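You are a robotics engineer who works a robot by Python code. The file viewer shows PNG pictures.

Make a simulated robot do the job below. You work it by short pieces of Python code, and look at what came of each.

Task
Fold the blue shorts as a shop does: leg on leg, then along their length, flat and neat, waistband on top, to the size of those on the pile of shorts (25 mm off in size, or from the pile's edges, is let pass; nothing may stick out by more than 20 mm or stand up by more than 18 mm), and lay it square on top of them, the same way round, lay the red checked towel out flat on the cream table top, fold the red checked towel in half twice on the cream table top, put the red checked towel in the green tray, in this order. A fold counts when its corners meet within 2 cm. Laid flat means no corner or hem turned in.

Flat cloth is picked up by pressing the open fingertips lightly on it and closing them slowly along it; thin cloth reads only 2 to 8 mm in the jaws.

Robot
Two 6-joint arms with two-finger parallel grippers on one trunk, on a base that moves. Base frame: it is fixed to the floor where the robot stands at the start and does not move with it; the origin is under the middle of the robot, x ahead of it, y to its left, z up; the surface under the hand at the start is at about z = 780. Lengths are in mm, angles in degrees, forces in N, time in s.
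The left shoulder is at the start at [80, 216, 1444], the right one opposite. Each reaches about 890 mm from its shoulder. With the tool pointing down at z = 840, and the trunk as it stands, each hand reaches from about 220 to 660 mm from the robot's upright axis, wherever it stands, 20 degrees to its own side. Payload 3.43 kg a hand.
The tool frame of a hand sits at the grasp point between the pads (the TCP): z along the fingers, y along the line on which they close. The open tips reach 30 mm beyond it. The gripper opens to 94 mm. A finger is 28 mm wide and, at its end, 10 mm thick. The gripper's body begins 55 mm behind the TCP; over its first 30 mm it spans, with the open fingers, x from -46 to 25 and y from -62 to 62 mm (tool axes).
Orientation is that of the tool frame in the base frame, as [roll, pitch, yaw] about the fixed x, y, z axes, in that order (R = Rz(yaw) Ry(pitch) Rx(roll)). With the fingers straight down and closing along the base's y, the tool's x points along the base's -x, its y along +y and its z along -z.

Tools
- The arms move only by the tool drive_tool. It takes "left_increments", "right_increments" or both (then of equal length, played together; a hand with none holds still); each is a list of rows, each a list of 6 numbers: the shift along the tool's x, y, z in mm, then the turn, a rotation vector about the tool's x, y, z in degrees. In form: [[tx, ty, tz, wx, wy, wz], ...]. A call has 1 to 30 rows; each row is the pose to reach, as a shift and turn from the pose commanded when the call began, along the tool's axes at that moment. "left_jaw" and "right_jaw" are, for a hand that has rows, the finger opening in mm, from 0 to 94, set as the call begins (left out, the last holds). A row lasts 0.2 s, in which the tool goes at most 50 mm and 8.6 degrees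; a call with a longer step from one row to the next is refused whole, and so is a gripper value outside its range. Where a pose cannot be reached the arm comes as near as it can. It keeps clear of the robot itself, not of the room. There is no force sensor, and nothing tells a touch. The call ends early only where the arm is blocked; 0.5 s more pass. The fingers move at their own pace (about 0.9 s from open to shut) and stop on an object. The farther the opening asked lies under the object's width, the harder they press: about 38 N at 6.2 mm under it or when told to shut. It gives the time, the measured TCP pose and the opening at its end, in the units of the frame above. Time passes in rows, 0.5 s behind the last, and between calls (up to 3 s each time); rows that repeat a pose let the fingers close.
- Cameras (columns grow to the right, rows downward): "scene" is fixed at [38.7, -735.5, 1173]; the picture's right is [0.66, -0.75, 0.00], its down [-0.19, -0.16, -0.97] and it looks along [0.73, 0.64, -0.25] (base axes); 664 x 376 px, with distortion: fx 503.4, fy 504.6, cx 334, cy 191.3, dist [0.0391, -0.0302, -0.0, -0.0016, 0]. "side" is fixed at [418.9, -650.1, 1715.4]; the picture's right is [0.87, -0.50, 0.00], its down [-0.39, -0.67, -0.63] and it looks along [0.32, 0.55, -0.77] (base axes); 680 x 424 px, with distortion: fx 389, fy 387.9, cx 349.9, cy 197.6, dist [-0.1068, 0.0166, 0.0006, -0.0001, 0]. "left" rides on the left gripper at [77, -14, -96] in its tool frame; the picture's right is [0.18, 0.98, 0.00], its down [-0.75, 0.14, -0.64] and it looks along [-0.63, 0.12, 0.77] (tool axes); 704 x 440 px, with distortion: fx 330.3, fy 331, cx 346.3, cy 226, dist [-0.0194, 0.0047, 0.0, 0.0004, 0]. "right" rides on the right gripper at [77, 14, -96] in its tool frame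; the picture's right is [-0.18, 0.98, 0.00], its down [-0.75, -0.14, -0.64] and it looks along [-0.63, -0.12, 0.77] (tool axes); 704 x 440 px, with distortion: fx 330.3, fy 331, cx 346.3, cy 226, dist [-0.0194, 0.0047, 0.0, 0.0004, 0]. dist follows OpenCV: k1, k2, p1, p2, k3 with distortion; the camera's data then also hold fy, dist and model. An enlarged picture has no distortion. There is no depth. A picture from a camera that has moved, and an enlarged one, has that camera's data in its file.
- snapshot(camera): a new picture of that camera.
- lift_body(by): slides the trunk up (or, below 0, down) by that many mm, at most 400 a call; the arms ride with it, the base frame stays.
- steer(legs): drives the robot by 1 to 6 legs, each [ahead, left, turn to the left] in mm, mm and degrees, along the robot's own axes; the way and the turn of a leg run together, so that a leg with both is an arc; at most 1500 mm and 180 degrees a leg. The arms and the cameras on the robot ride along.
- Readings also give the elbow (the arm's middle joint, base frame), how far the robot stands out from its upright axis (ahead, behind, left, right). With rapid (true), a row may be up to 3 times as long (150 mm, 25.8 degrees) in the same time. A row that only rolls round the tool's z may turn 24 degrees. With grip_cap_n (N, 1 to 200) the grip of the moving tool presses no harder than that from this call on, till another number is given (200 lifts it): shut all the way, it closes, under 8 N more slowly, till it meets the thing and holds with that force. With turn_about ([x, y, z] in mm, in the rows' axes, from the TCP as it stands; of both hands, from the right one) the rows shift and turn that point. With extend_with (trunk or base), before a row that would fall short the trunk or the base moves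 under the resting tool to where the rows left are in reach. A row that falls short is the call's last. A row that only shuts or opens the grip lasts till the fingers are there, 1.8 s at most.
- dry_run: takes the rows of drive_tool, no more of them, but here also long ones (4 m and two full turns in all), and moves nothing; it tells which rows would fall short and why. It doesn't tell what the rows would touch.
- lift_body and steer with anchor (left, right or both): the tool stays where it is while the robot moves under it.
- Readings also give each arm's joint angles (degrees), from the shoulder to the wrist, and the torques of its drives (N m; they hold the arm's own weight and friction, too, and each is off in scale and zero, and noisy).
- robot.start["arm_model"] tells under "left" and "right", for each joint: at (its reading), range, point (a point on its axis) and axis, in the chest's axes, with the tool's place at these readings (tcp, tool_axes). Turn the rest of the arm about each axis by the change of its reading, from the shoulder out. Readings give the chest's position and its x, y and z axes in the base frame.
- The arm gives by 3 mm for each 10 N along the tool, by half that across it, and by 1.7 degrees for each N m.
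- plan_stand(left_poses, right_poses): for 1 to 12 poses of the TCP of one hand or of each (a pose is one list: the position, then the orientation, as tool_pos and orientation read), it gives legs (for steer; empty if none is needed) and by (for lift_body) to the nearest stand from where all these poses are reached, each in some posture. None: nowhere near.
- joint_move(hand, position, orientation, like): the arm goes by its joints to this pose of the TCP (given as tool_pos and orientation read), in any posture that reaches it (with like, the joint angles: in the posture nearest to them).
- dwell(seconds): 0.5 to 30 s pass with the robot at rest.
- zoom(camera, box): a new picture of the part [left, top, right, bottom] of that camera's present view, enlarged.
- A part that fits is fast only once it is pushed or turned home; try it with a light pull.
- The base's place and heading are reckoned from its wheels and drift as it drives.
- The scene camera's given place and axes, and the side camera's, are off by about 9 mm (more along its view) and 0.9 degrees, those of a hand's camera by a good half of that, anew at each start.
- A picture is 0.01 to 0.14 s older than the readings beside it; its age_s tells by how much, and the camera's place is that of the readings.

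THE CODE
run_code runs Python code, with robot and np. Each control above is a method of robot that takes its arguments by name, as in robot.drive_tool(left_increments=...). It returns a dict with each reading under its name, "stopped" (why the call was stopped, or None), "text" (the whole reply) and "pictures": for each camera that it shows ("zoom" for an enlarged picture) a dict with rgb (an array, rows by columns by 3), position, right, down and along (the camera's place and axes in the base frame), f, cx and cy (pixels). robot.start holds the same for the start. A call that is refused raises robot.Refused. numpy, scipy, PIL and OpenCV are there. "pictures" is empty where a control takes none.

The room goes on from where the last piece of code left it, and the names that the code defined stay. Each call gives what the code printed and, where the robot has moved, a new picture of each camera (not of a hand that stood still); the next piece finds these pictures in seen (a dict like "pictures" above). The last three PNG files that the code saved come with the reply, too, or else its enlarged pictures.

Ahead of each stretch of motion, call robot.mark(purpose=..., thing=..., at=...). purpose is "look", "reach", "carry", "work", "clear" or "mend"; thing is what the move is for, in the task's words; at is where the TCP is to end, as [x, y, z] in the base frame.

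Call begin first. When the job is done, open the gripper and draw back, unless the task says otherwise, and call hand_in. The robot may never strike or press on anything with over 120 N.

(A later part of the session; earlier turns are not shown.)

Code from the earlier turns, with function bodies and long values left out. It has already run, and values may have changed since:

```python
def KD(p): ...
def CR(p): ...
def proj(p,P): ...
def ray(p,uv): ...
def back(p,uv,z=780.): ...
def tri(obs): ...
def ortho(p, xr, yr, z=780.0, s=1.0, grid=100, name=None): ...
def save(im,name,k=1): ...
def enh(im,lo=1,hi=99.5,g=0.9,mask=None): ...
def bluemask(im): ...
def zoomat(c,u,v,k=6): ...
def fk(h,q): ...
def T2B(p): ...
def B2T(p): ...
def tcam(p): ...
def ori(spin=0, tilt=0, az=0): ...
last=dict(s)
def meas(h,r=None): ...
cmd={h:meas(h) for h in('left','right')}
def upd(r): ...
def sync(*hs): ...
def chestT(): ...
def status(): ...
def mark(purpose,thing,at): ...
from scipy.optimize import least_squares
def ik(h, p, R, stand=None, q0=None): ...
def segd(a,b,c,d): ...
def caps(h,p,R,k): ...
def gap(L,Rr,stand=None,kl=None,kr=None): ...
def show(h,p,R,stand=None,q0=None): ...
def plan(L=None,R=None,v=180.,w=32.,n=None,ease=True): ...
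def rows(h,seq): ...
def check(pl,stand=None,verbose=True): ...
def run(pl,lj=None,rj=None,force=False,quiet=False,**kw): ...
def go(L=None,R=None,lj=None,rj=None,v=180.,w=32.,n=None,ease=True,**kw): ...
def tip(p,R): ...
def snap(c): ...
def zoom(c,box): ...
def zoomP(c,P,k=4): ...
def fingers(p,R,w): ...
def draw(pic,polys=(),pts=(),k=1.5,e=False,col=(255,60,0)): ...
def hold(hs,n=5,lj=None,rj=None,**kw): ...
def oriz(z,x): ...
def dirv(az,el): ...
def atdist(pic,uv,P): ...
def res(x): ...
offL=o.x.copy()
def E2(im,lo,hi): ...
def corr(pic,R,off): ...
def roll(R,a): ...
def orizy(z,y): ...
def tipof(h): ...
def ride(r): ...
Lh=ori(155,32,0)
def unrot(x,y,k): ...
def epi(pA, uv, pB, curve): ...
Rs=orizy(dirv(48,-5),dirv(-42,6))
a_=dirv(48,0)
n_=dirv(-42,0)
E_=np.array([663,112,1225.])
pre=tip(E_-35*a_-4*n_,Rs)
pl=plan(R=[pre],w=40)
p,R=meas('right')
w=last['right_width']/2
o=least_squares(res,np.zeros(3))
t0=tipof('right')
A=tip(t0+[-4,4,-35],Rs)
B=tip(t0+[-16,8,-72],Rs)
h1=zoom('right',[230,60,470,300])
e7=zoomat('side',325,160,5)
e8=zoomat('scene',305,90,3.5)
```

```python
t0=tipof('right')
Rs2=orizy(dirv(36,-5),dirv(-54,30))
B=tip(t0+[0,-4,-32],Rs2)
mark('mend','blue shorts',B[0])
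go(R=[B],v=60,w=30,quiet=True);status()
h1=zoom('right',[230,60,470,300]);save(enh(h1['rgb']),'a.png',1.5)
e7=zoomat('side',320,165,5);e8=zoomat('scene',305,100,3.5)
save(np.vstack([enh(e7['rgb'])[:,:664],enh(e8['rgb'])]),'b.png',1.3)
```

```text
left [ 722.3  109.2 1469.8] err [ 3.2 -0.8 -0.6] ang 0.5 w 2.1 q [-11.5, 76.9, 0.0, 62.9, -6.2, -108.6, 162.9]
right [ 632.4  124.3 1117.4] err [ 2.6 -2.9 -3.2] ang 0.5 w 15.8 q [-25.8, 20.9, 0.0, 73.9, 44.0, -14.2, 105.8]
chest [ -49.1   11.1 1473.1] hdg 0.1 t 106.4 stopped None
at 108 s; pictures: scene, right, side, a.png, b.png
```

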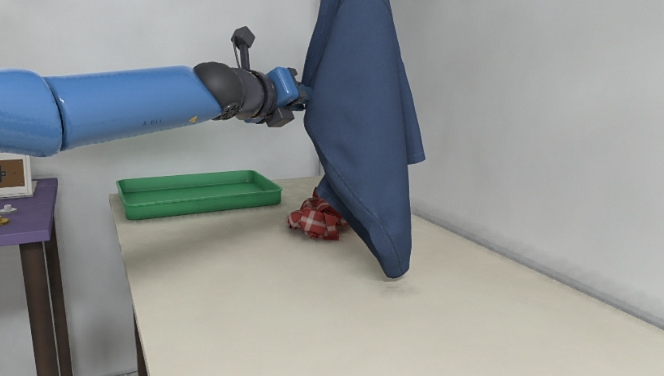

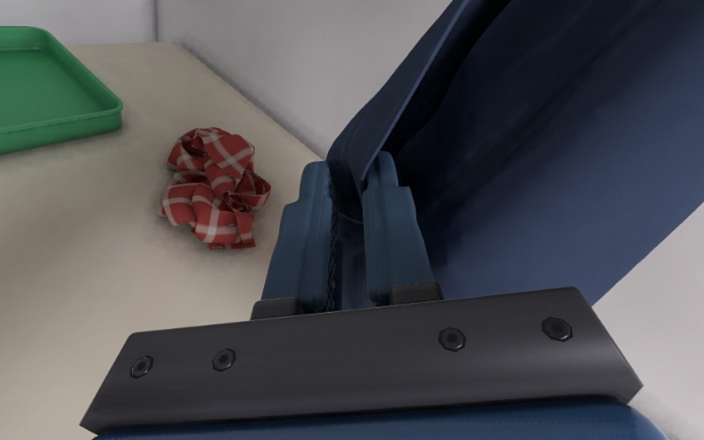

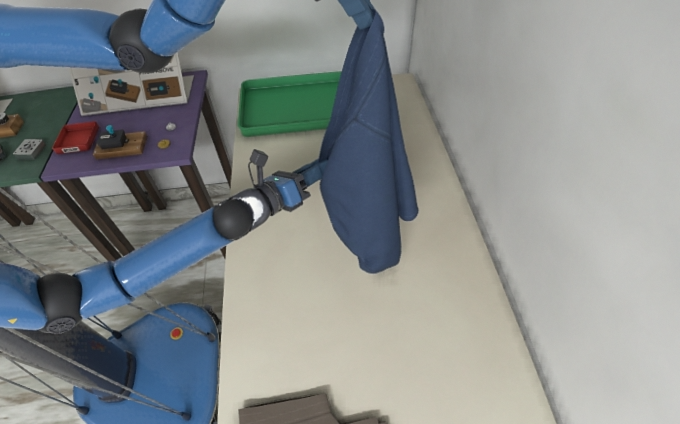

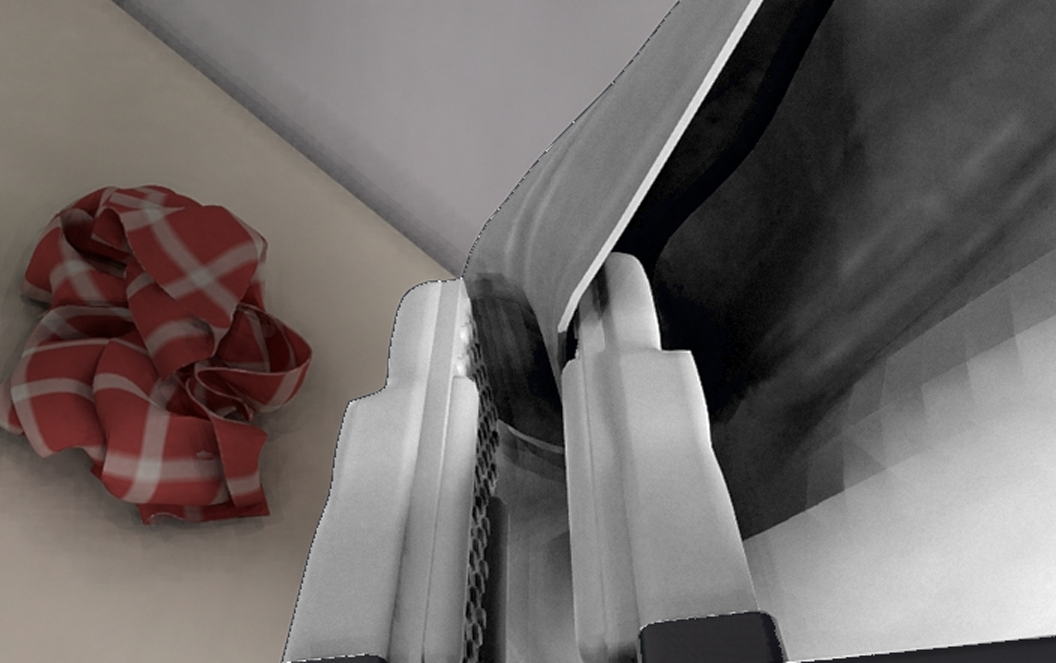

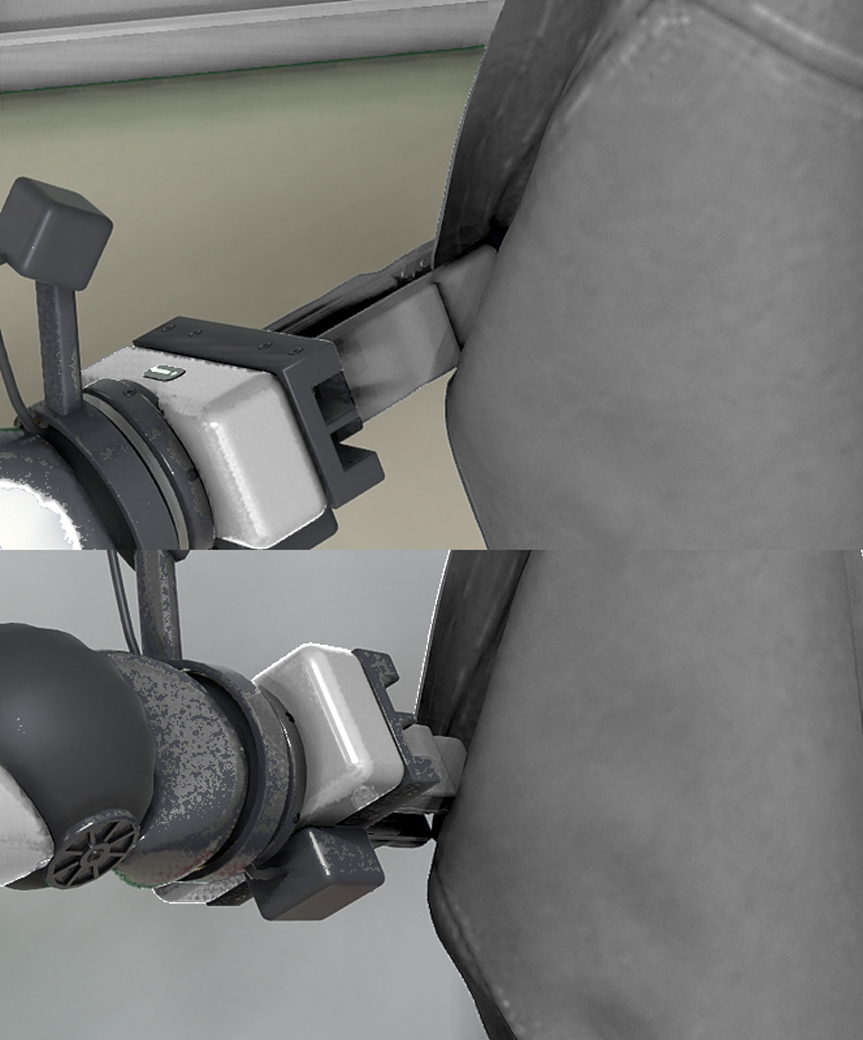

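```python
hold(['right'],2,rj=0)
Rs3=orizy(dirv(22,-25),dirv(-68,55))
B=tip([565,125,1162],Rs3)
mark('mend','blue shorts',B[0])
go(R=[B],v=100,w=30,quiet=True);status()
h1=snap('right');save(enh(h1['rgb']),'a.png',1.5)
e7=zoomat('side',300,150,4);e8=zoomat('scene',280,70,3)
save(np.vstack([enh(e7['rgb'])[:,:664],enh(e8['rgb'])]),'b.png',1.3)
```

```text
left [ 722.   109.3 1470.1] err [ 2.9 -0.7 -0.3] ang 0.5 w 2.1 q [-11.5, 76.9, 0.0, 62.9, -6.2, -108.6, 162.9]
right [ 541.7  113.7 1172.2] err [ 1.9 -1.1 -2.5] ang 0.2 w 1.9 q [-36.4, 14.7, 0.0, 105.5, -16.1, -57.0, 143.0]
chest [ -49.3   11.2 1473.1] hdg 0.1 t 114.4 stopped None
at 116 s; pictures: scene, right, side, a.png, b.png
```

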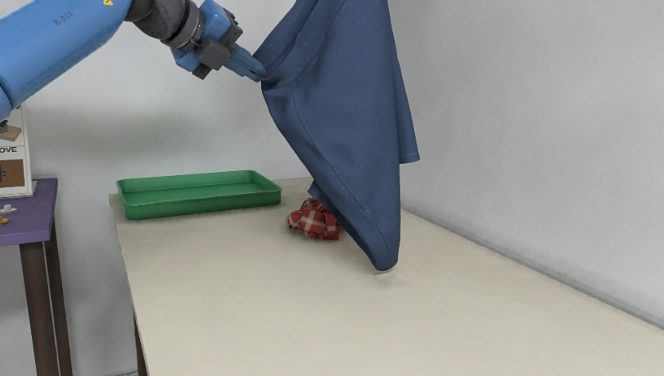

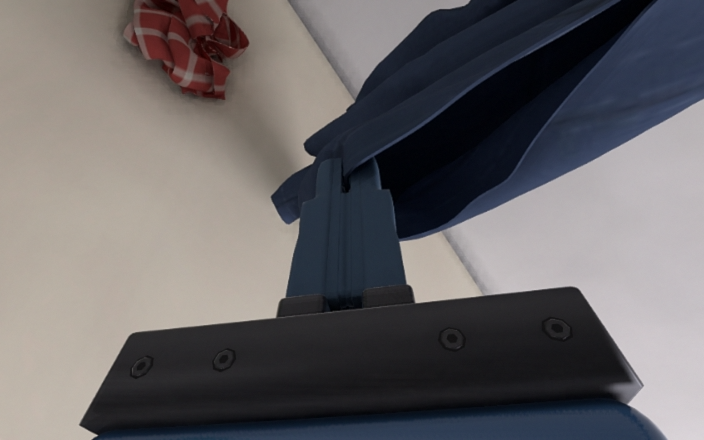

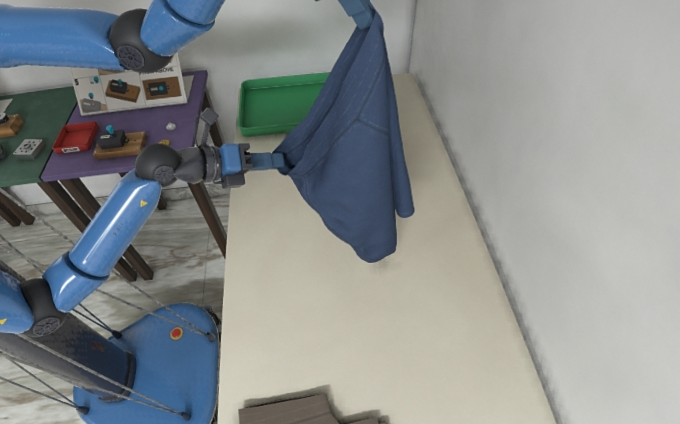

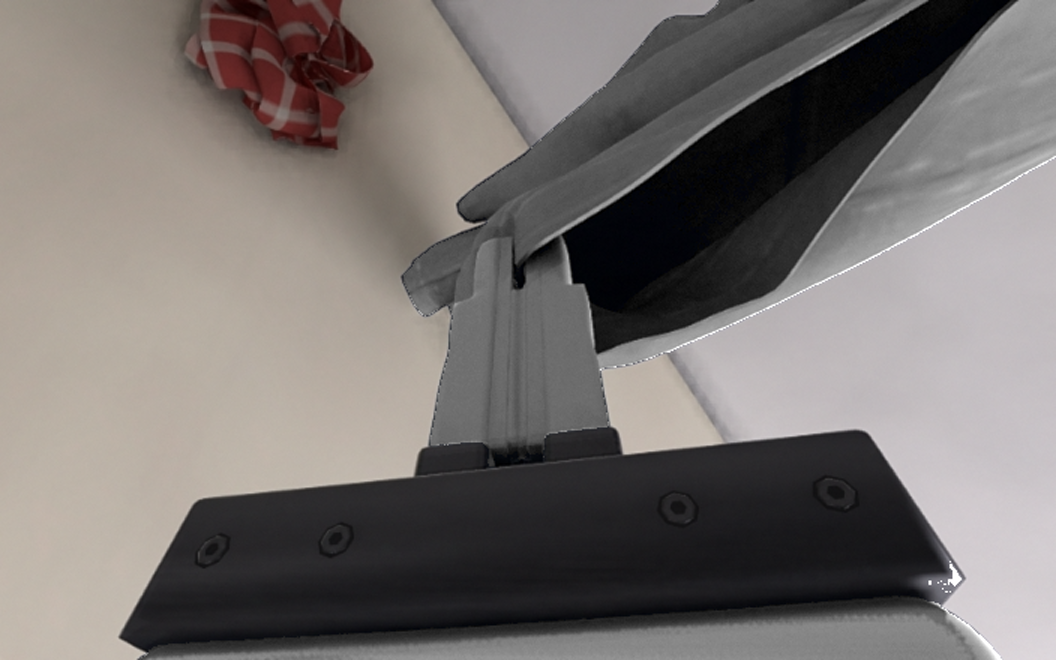

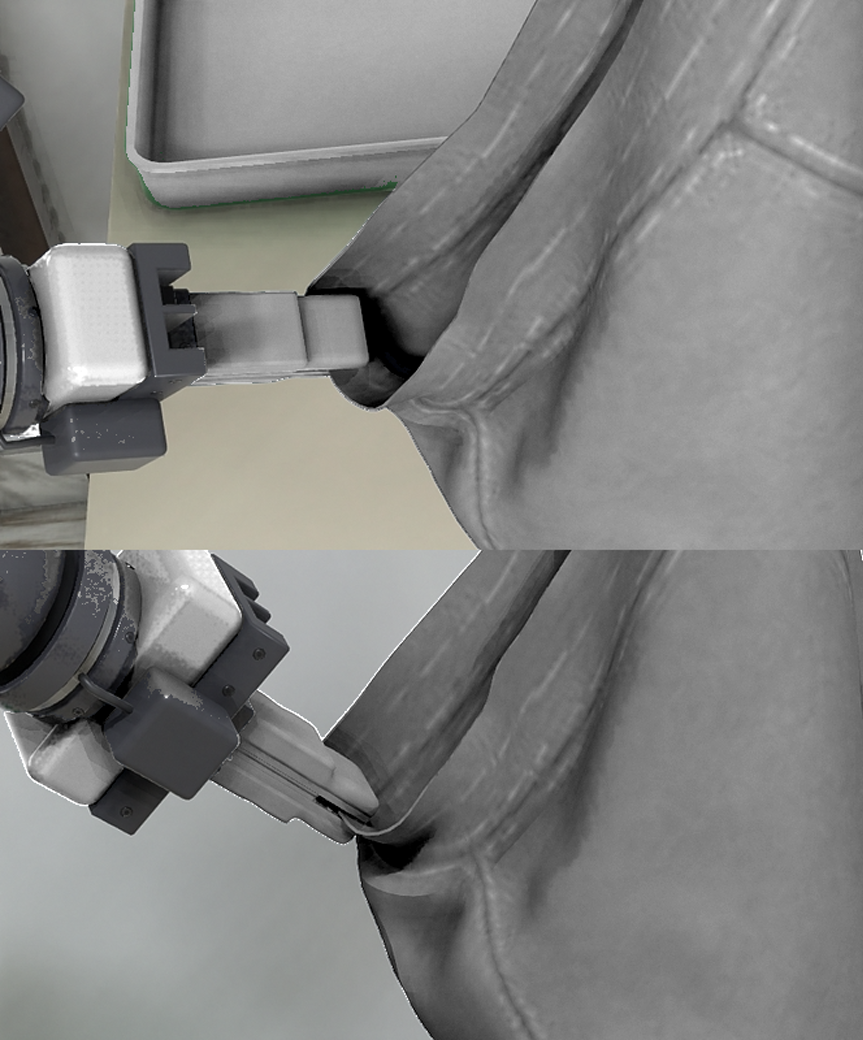

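```python
J,e_=tri([(e7,(470/1.3,412/1.3)),(e8,(478/1.3,(858-550)/1.3))]);print('side junction',J,e_)
print('finger tip corner',tri([(e7,(366/1.3,366/1.3)),(e8,(378/1.3,(803-550)/1.3))]));p,R=meas('right');print(p+R@[-14,8,30],p+R@[-14,8,25])
print('loop low edge',tri([(e7,(375/1.3,407/1.3)),(e8,(375/1.3,(832-550)/1.3))]))
print('tips',tipof('left'),tipof('right'))
h1=zoom('right',[230,60,470,300]);save(enh(h1['rgb']),'a.png',1.5)
```

```text
side junction [ 616.4   91.4 1136.9] [1.1, 1.1]
finger tip corner (array([ 578.4,  101.4, 1158.7]), [0.9, 0.9])
[ 571.9  108.6 1157.5] [ 567.7  106.9 1159.6]
loop low edge (array([ 577. ,   92.8, 1146.5]), [2.4, 2.4])
tips [ 735.  110. 1445.] [ 565.  125. 1162.]
at 120 s; pictures: a.png
```

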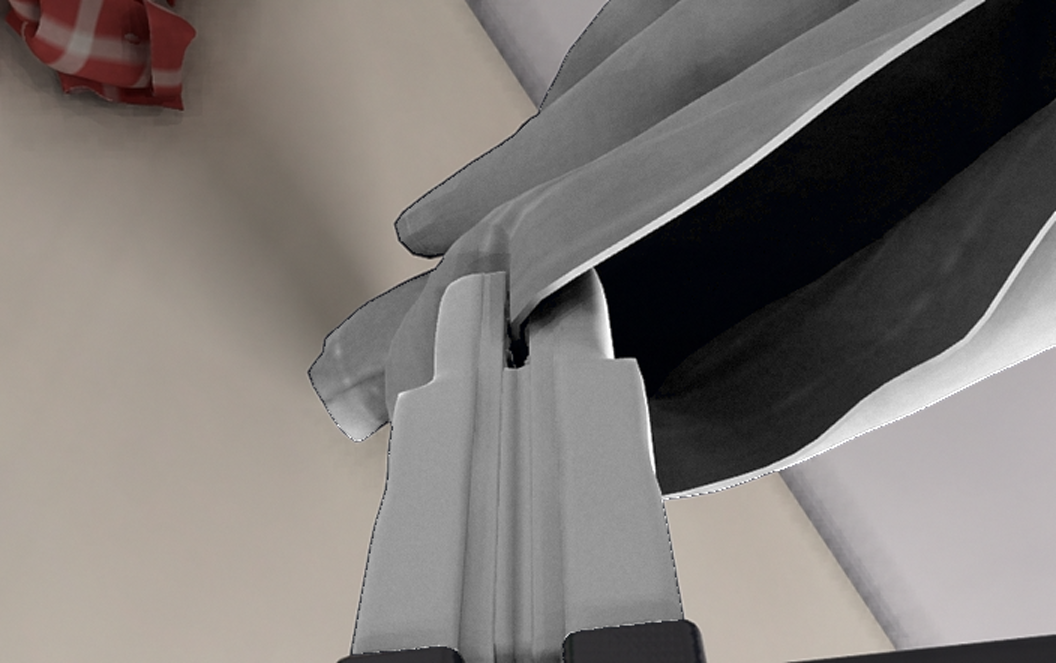

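```python
Rs4=orizy(dirv(22,-10),dirv(-68,55))
A=tip([672,122,1116],Rs4)
mark('mend','blue shorts',A[0])
go(R=[A],v=90,w=30,quiet=True)
B=tip([678,116,1088],Rs4)
pl=plan(R=[B],v=45);pl['right']=[cmd['right']]*2+pl['right']
run(pl,rj=12,quiet=True);status()
h1=zoom('right',[230,60,470,300]);save(enh(h1['rgb']),'a.png',1.5)
e7=zoomat('side',320,180,5);e8=zoomat('scene',310,110,4)
save(np.vstack([enh(e7['rgb'])[:,:664],enh(e8['rgb'])]),'b.png',1.3)
```

```text
left [ 721.7  108.9 1467.9] err [ 2.6 -1.1 -2.5] ang 0.6 w 2.1 q [-11.4, 76.8, 0.0, 62.9, -6.2, -108.6, 163.0]
right [ 652.8  102.2 1092. ] err [ 2.2 -2.8 -1.2] ang 0.3 w 12.4 q [-28.1, 22.7, 0.0, 69.7, -27.1, -13.9, 152.7]
chest [ -49.2   11.2 1473.1] hdg 0.1 t 124.5 stopped None
at 126 s; pictures: scene, right, side, a.png, b.png
```

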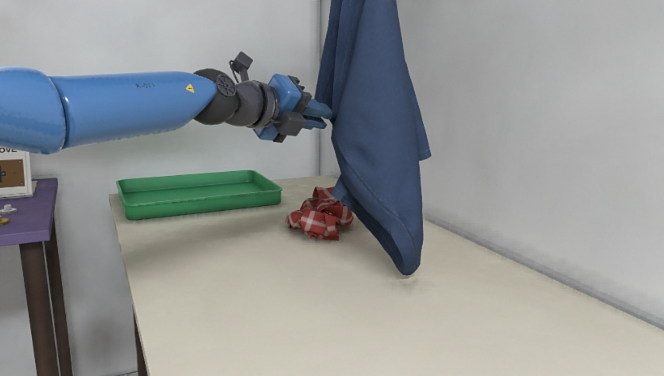

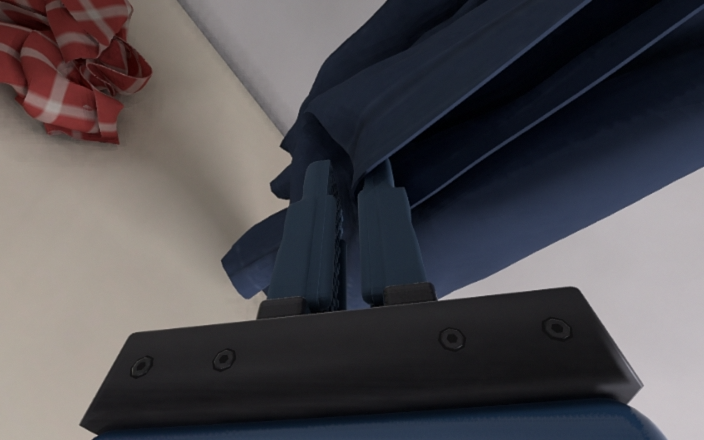

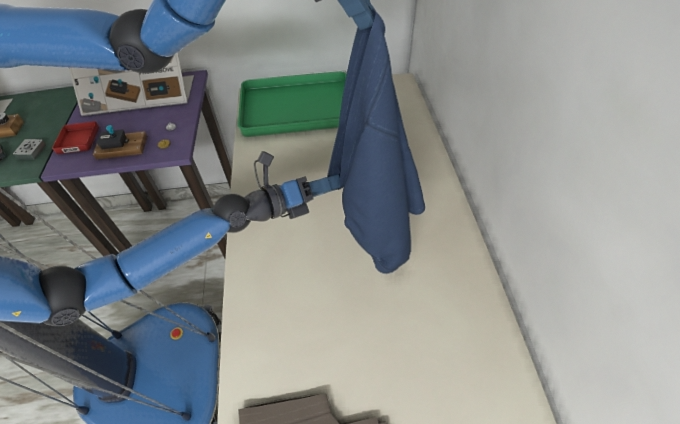

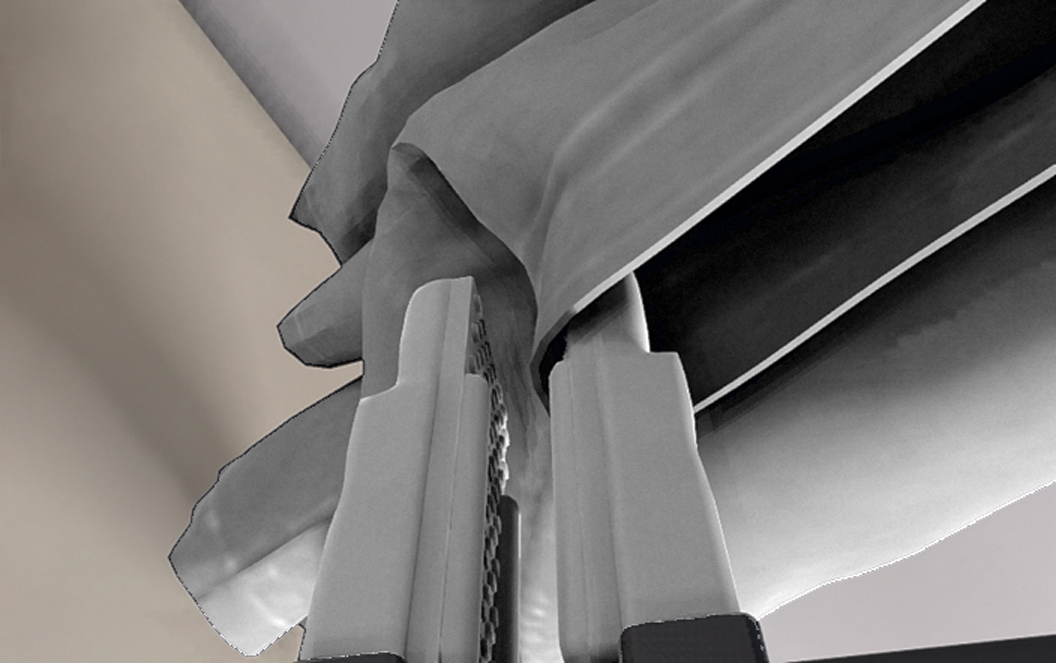

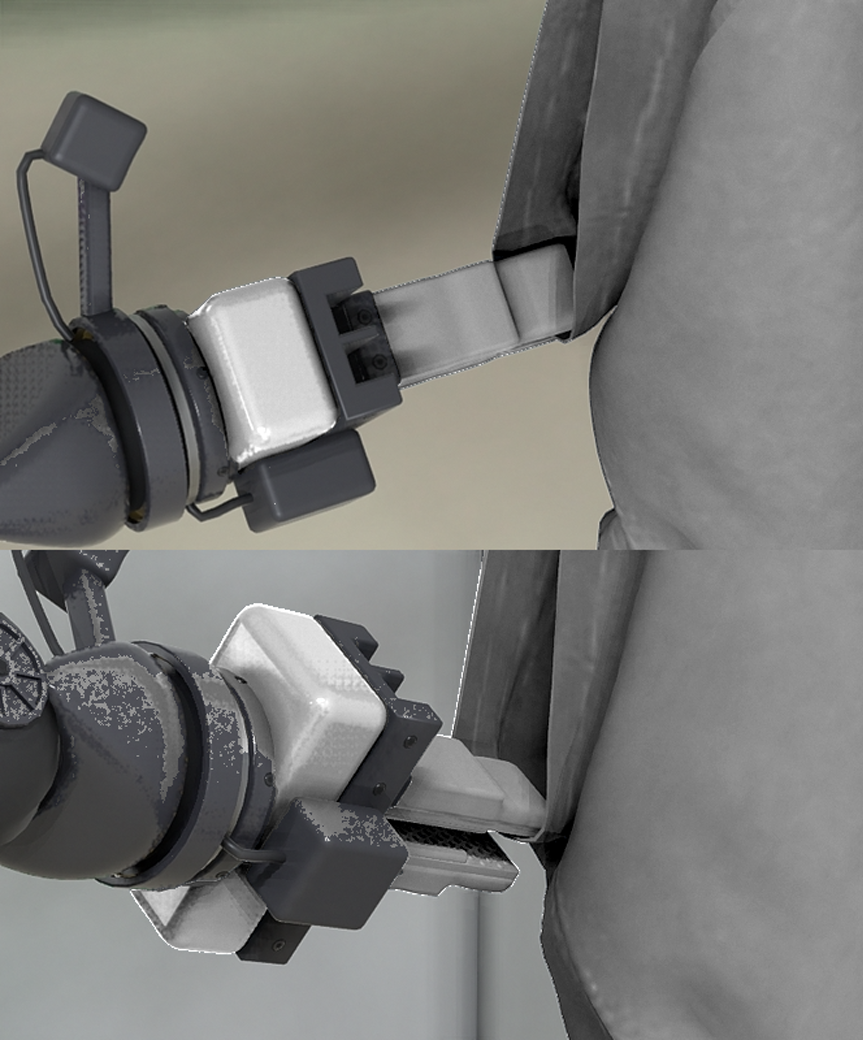

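```python
Rs5=orizy(dirv(45,-10),dirv(-45,72))
t0=tipof('right')
B=tip(t0+[15,1,5],Rs5)
mark('reach','blue shorts',B[0])
go(R=[(cmd['right'][0]+[0,0,4],cmd['right'][1]),B],rj=18,v=50,w=30,quiet=True);status()
h1=zoom('right',[230,60,470,300]);save(enh(h1['rgb']),'a.png',1.5)
e7=zoomat('side',330,180,6);e8=zoomat('scene',320,120,5)
save(np.vstack([enh(e7['rgb'])[:,:664],enh(e8['rgb'])]),'b.png',1.3)
```

```text
left [ 721.8  108.  1469.3] err [ 2.7 -2.  -1.1] ang 0.5 w 2.1 q [-11.4, 76.9, 0.0, 62.9, -6.2, -108.6, 162.9]
right [ 673.8   93.6 1095.3] err [ 1.7 -2.5 -2.9] ang 0.5 w 17.7 q [-17.3, 28.8, 0.0, 60.7, 69.5, -29.1, 35.8]
chest [ -49.4   11.1 1473.1] hdg 0.1 t 128.7 stopped None
at 130 s; pictures: scene, right, side, a.png, b.png
```

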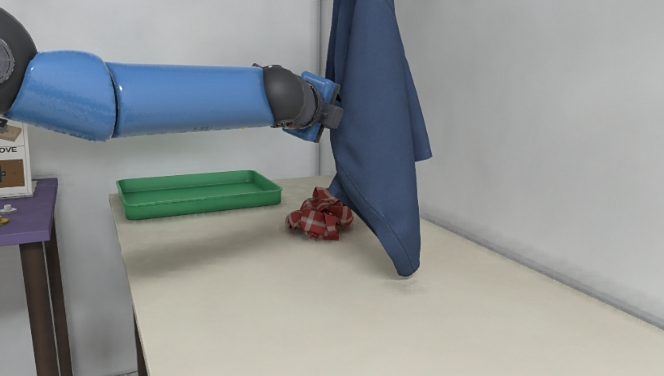

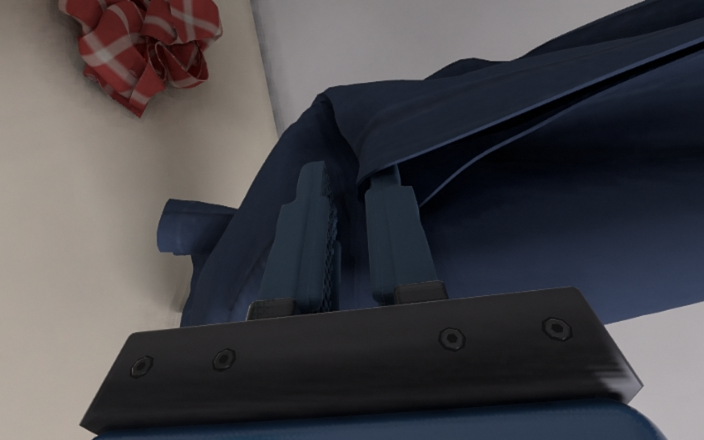

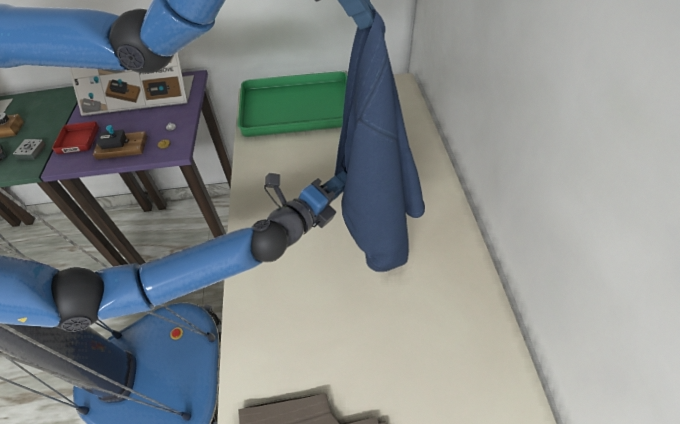

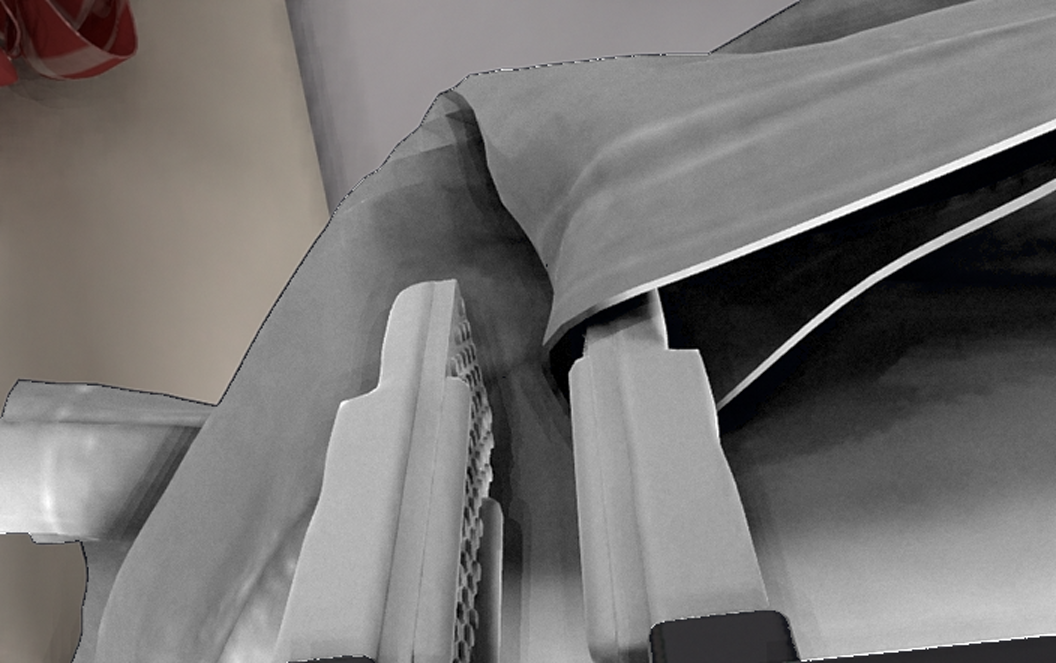

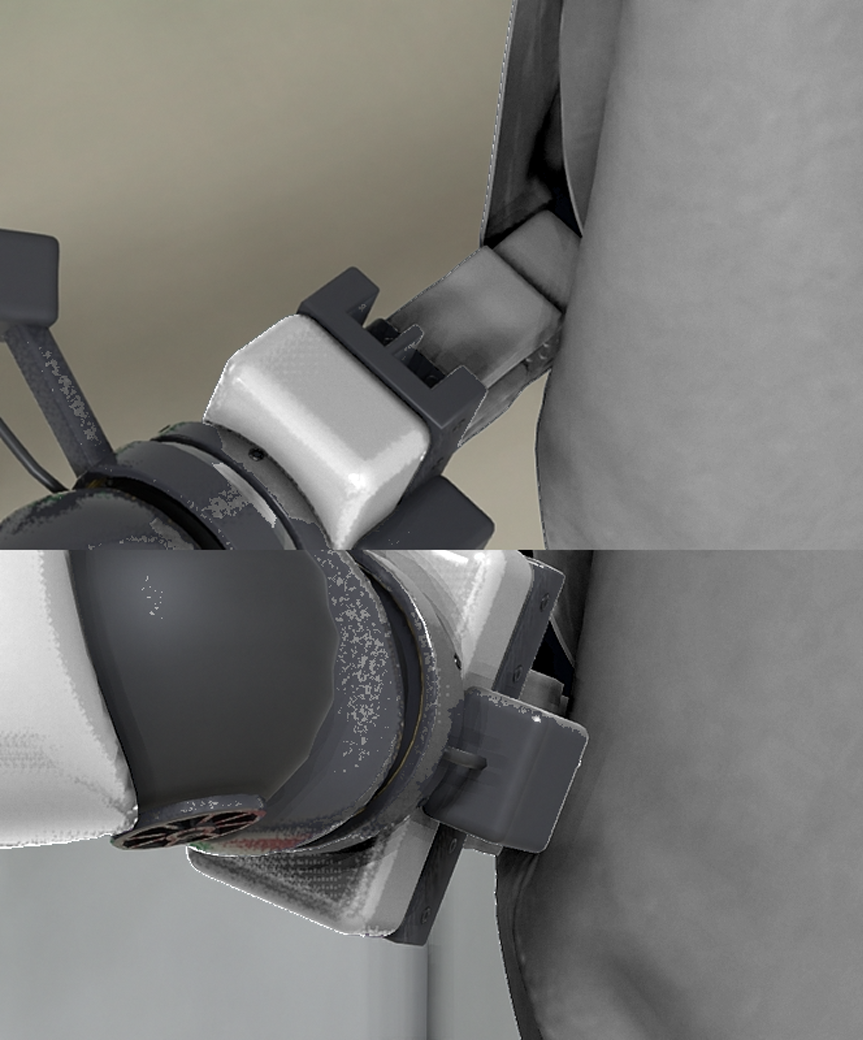

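```python
h2=zoom('right',[290,130,400,260]);save(E2(h2['rgb'],8,50),'a.png',1.7)
h3=zoom('right',[150,150,400,330]);save(E2(h3['rgb'],10,80),'b.png',1.5)
def intool(h,pic,uv,zs):
    p,R=meas(h);d=R.T@ray(pic,uv)[0];o=R.T@(pic['position']-p)
    return [np.round(o+d*(z-o[2])/d[2]) for z in zs]
print(intool('right',h1,(520/1.5,372/1.5),(40,50,60)))
print(intool('right',h1,(548/1.5,345/1.5),(5,10,15)))
print(last['left_joint torques'])
```

```text
[array([-17.,  -1.,  40.]), array([-23.,  -2.,  50.]), array([-30.,  -4.,  60.])]
[array([11.,  8.,  5.]), array([ 7.,  7., 10.]), array([ 4.,  7., 15.])]
[0.28, 35.67, 0.96, 10.46, -0.18, 1.27, 0.12]
at 131 s; pictures: a.png, b.png
```

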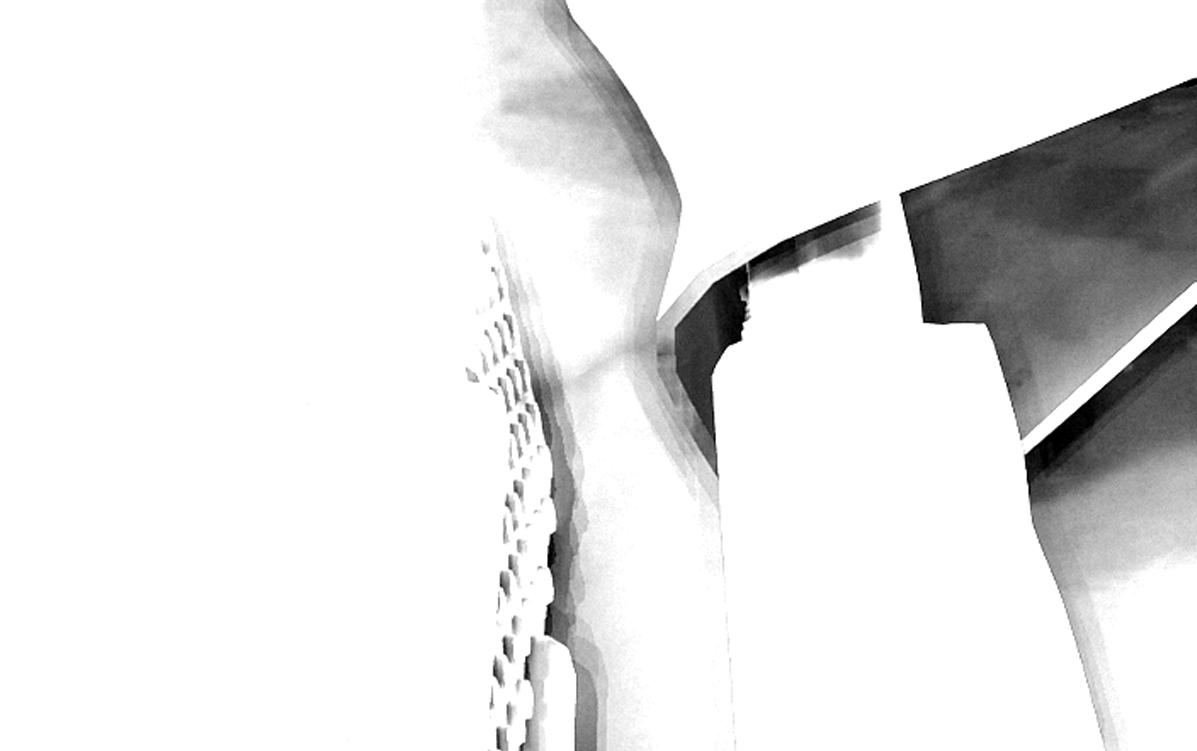

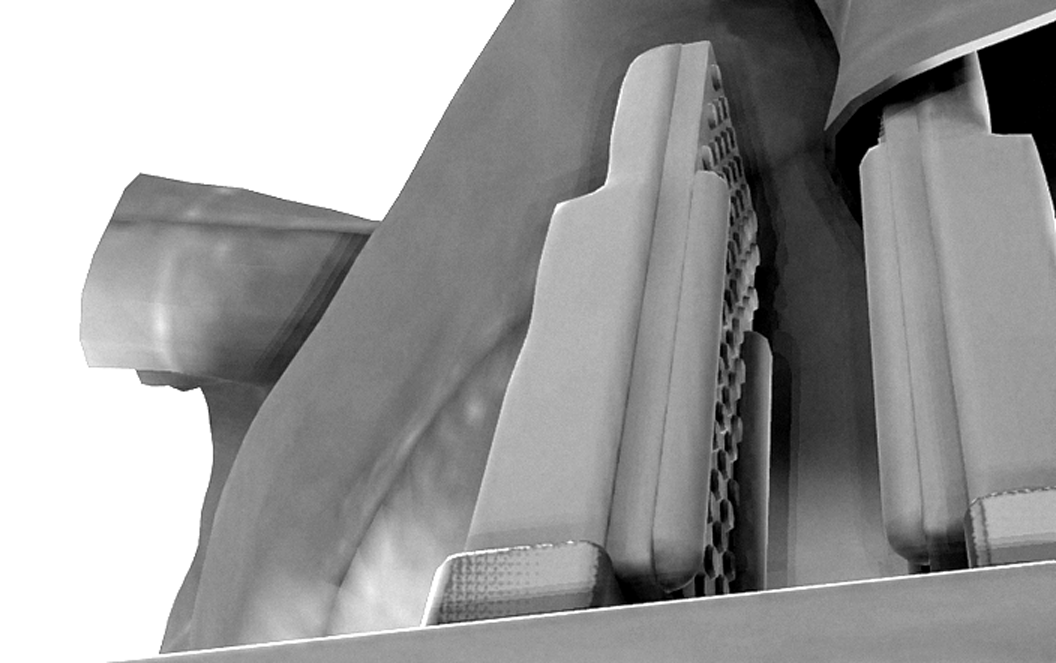

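```python
t0=tipof('right');z_=Rs5[:,2]
A=tip(t0+[0,0,13],Rs5);B=tip(t0+[0,0,15]+12*z_+5*dirv(-45,0),Rs5)
mark('reach','blue shorts',B[0])
go(R=[A,B],rj=26,v=45,quiet=True);status()
h1=zoom('right',[230,60,470,300]);save(E2(h1['rgb'],8,70),'a.png',1.5)
e7=zoomat('side',335,175,6)
save(enh(e7['rgb']),'b.png',1.3)
```

```text
left [ 722.   108.  1469.5] err [ 2.9 -2.  -0.9] ang 0.5 w 2.1 q [-11.5, 76.9, 0.0, 62.9, -6.2, -108.6, 162.9]
right [ 686.3   98.7 1107.4] err [ 2.3 -2.2 -3.7] ang 0.4 w 26.0 q [-17.4, 31.1, 0.0, 59.1, 68.0, -29.3, 37.5]
chest [ -49.3   11.2 1473.1] hdg 0.1 t 132.3 stopped None
at 133 s; pictures: scene, right, side, a.png, b.png
```

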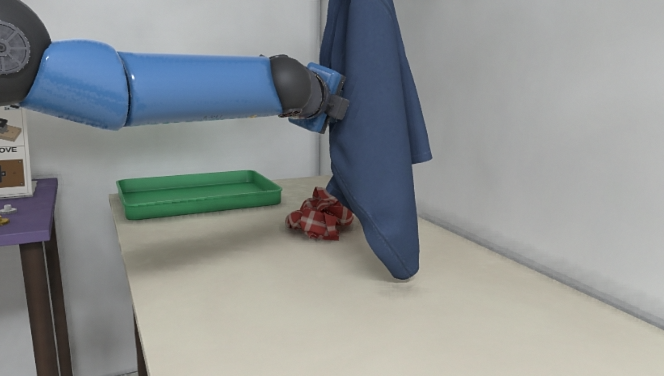

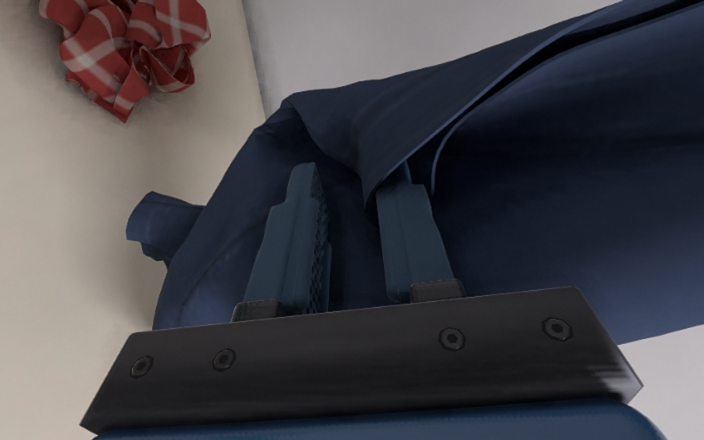

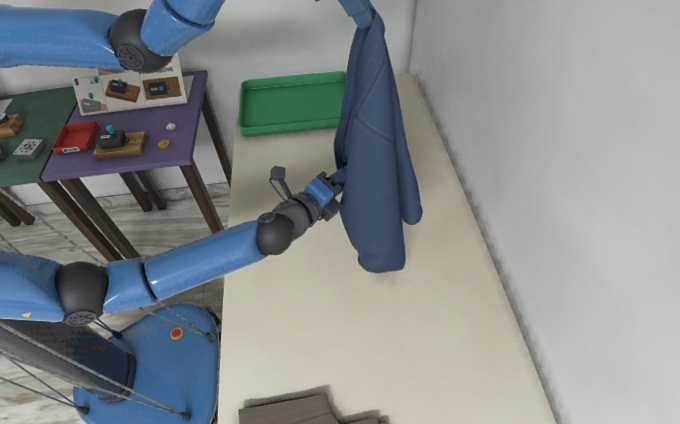

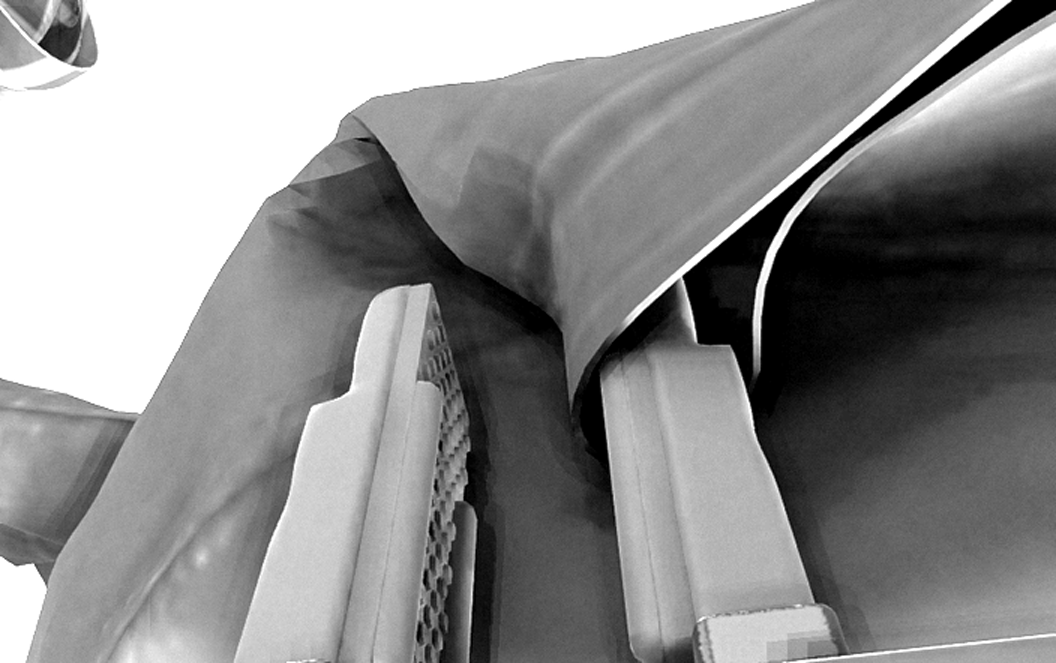

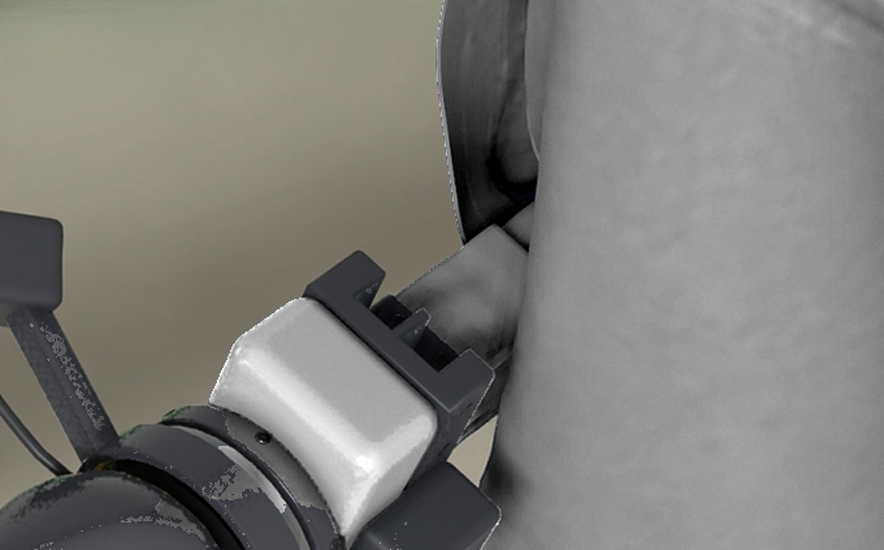

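```python
hold(['right'],3,rj=0);print(last['right_width'])
L1=ori(158,32,0)
Rw=[tip([655,65,1135],orizy(dirv(25,-20),dirv(40,75))),tip([675,-80,1200],orizy(dirv(10,-38),dirv(85,40))),tip([720,-160,1320],ori(0,32,0))]
Lw=[tip([735,120,1440],Lh),tip([730,160,1400],L1),tip([720,180,1320],ori(165,32,0))]
pl=plan(L=Lw,R=Rw,v=160,w=34)
print([round(np.linalg.norm(a[0]+30*a[1][:,2]-b[0]-30*b[1][:,2])) for a,b in zip(pl['left'],pl['right'])])
if check(pl): mark('work','blue shorts',Rw[-1][0]);run(pl,quiet=True);status()
```

```text
4.4
[338, 334, 329, 324, 318, 313, 310, 309, 311, 314, 317, 318, 318, 319, 321, 327, 335, 340]
left rows 18 margin 4 (j7 row 17) Dmax 616 elbow zmin 1310 dq 2 q end [  -5.   58.    0.   80.   -3. -106.  168.]
right rows 18 margin 9 (j6 row 17) Dmax 610 elbow zmin 1141 dq 19 q end [  -4.   57.    0.   80.   -2. -106.    3.]
arm gap 164 row 5
left [ 704.6  176.  1346.1] err [ 0.5 -4.   0.7] ang 0.6 w 2.1 q [-4.9, 57.8, 0.0, 80.0, -2.0, -106.1, 168.7]
right [ 707.  -157.8 1343.4] err [ 2.9  2.2 -2. ] ang 0.3 w 4.9 q [-4.6, 57.6, 0.0, 79.9, -2.5, -105.6, 3.6]
chest [ -49.2   11.4 1473.1] hdg 0.1 t 142.7 stopped None
at 143 s; pictures: scene, right, left, side
```

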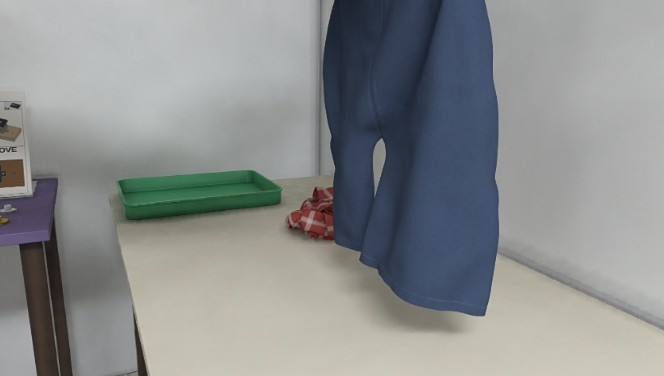

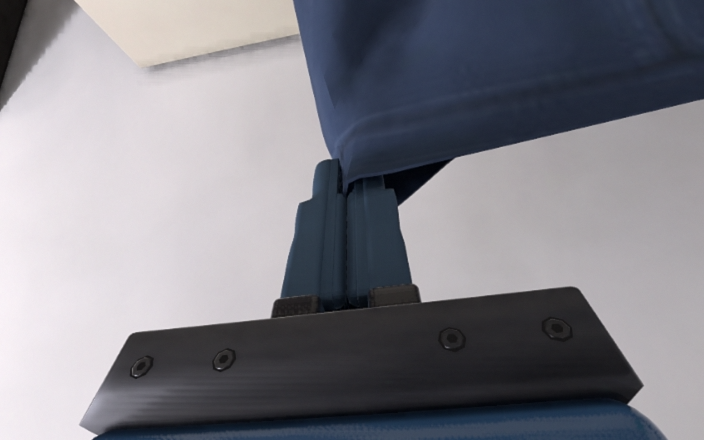

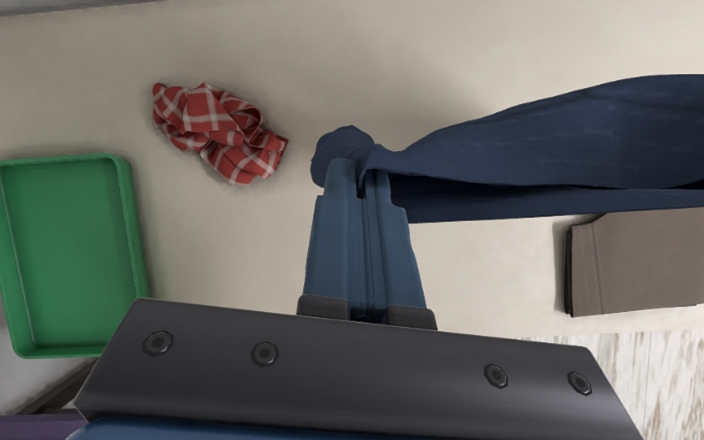

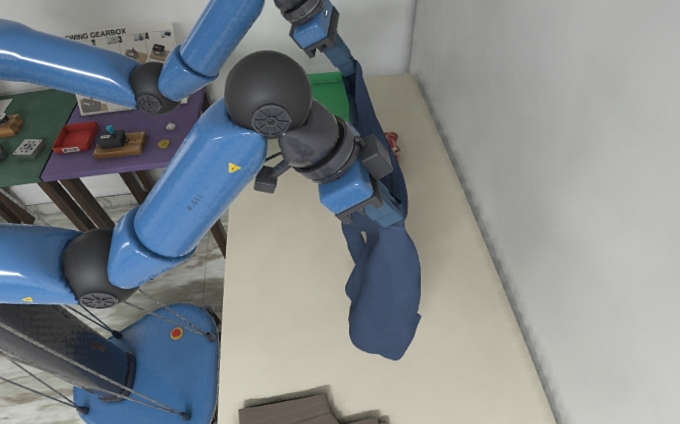

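```python
e1=zoom('side',[330,130,440,260]);e2=zoom('side',[330,240,440,370])
save(np.vstack([enh(e1['rgb'],hi=85),enh(e2['rgb'])]),'a.png',1.4)
e3=zoom('scene',[300,0,520,170]);e4=zoom('scene',[300,160,520,330])
save(np.vstack([enh(e3['rgb']),enh(e4['rgb'])]),'b.png',1.4)
e5=zoom('left',[300,50,704,250]);e6=zoom('right',[280,0,704,230])
save(np.vstack([E2(e5['rgb'],15,100),E2(e6['rgb'],15,110)]),'c.png',1.4)
```

```text
at 147 s; pictures: a.png, b.png, c.png
```

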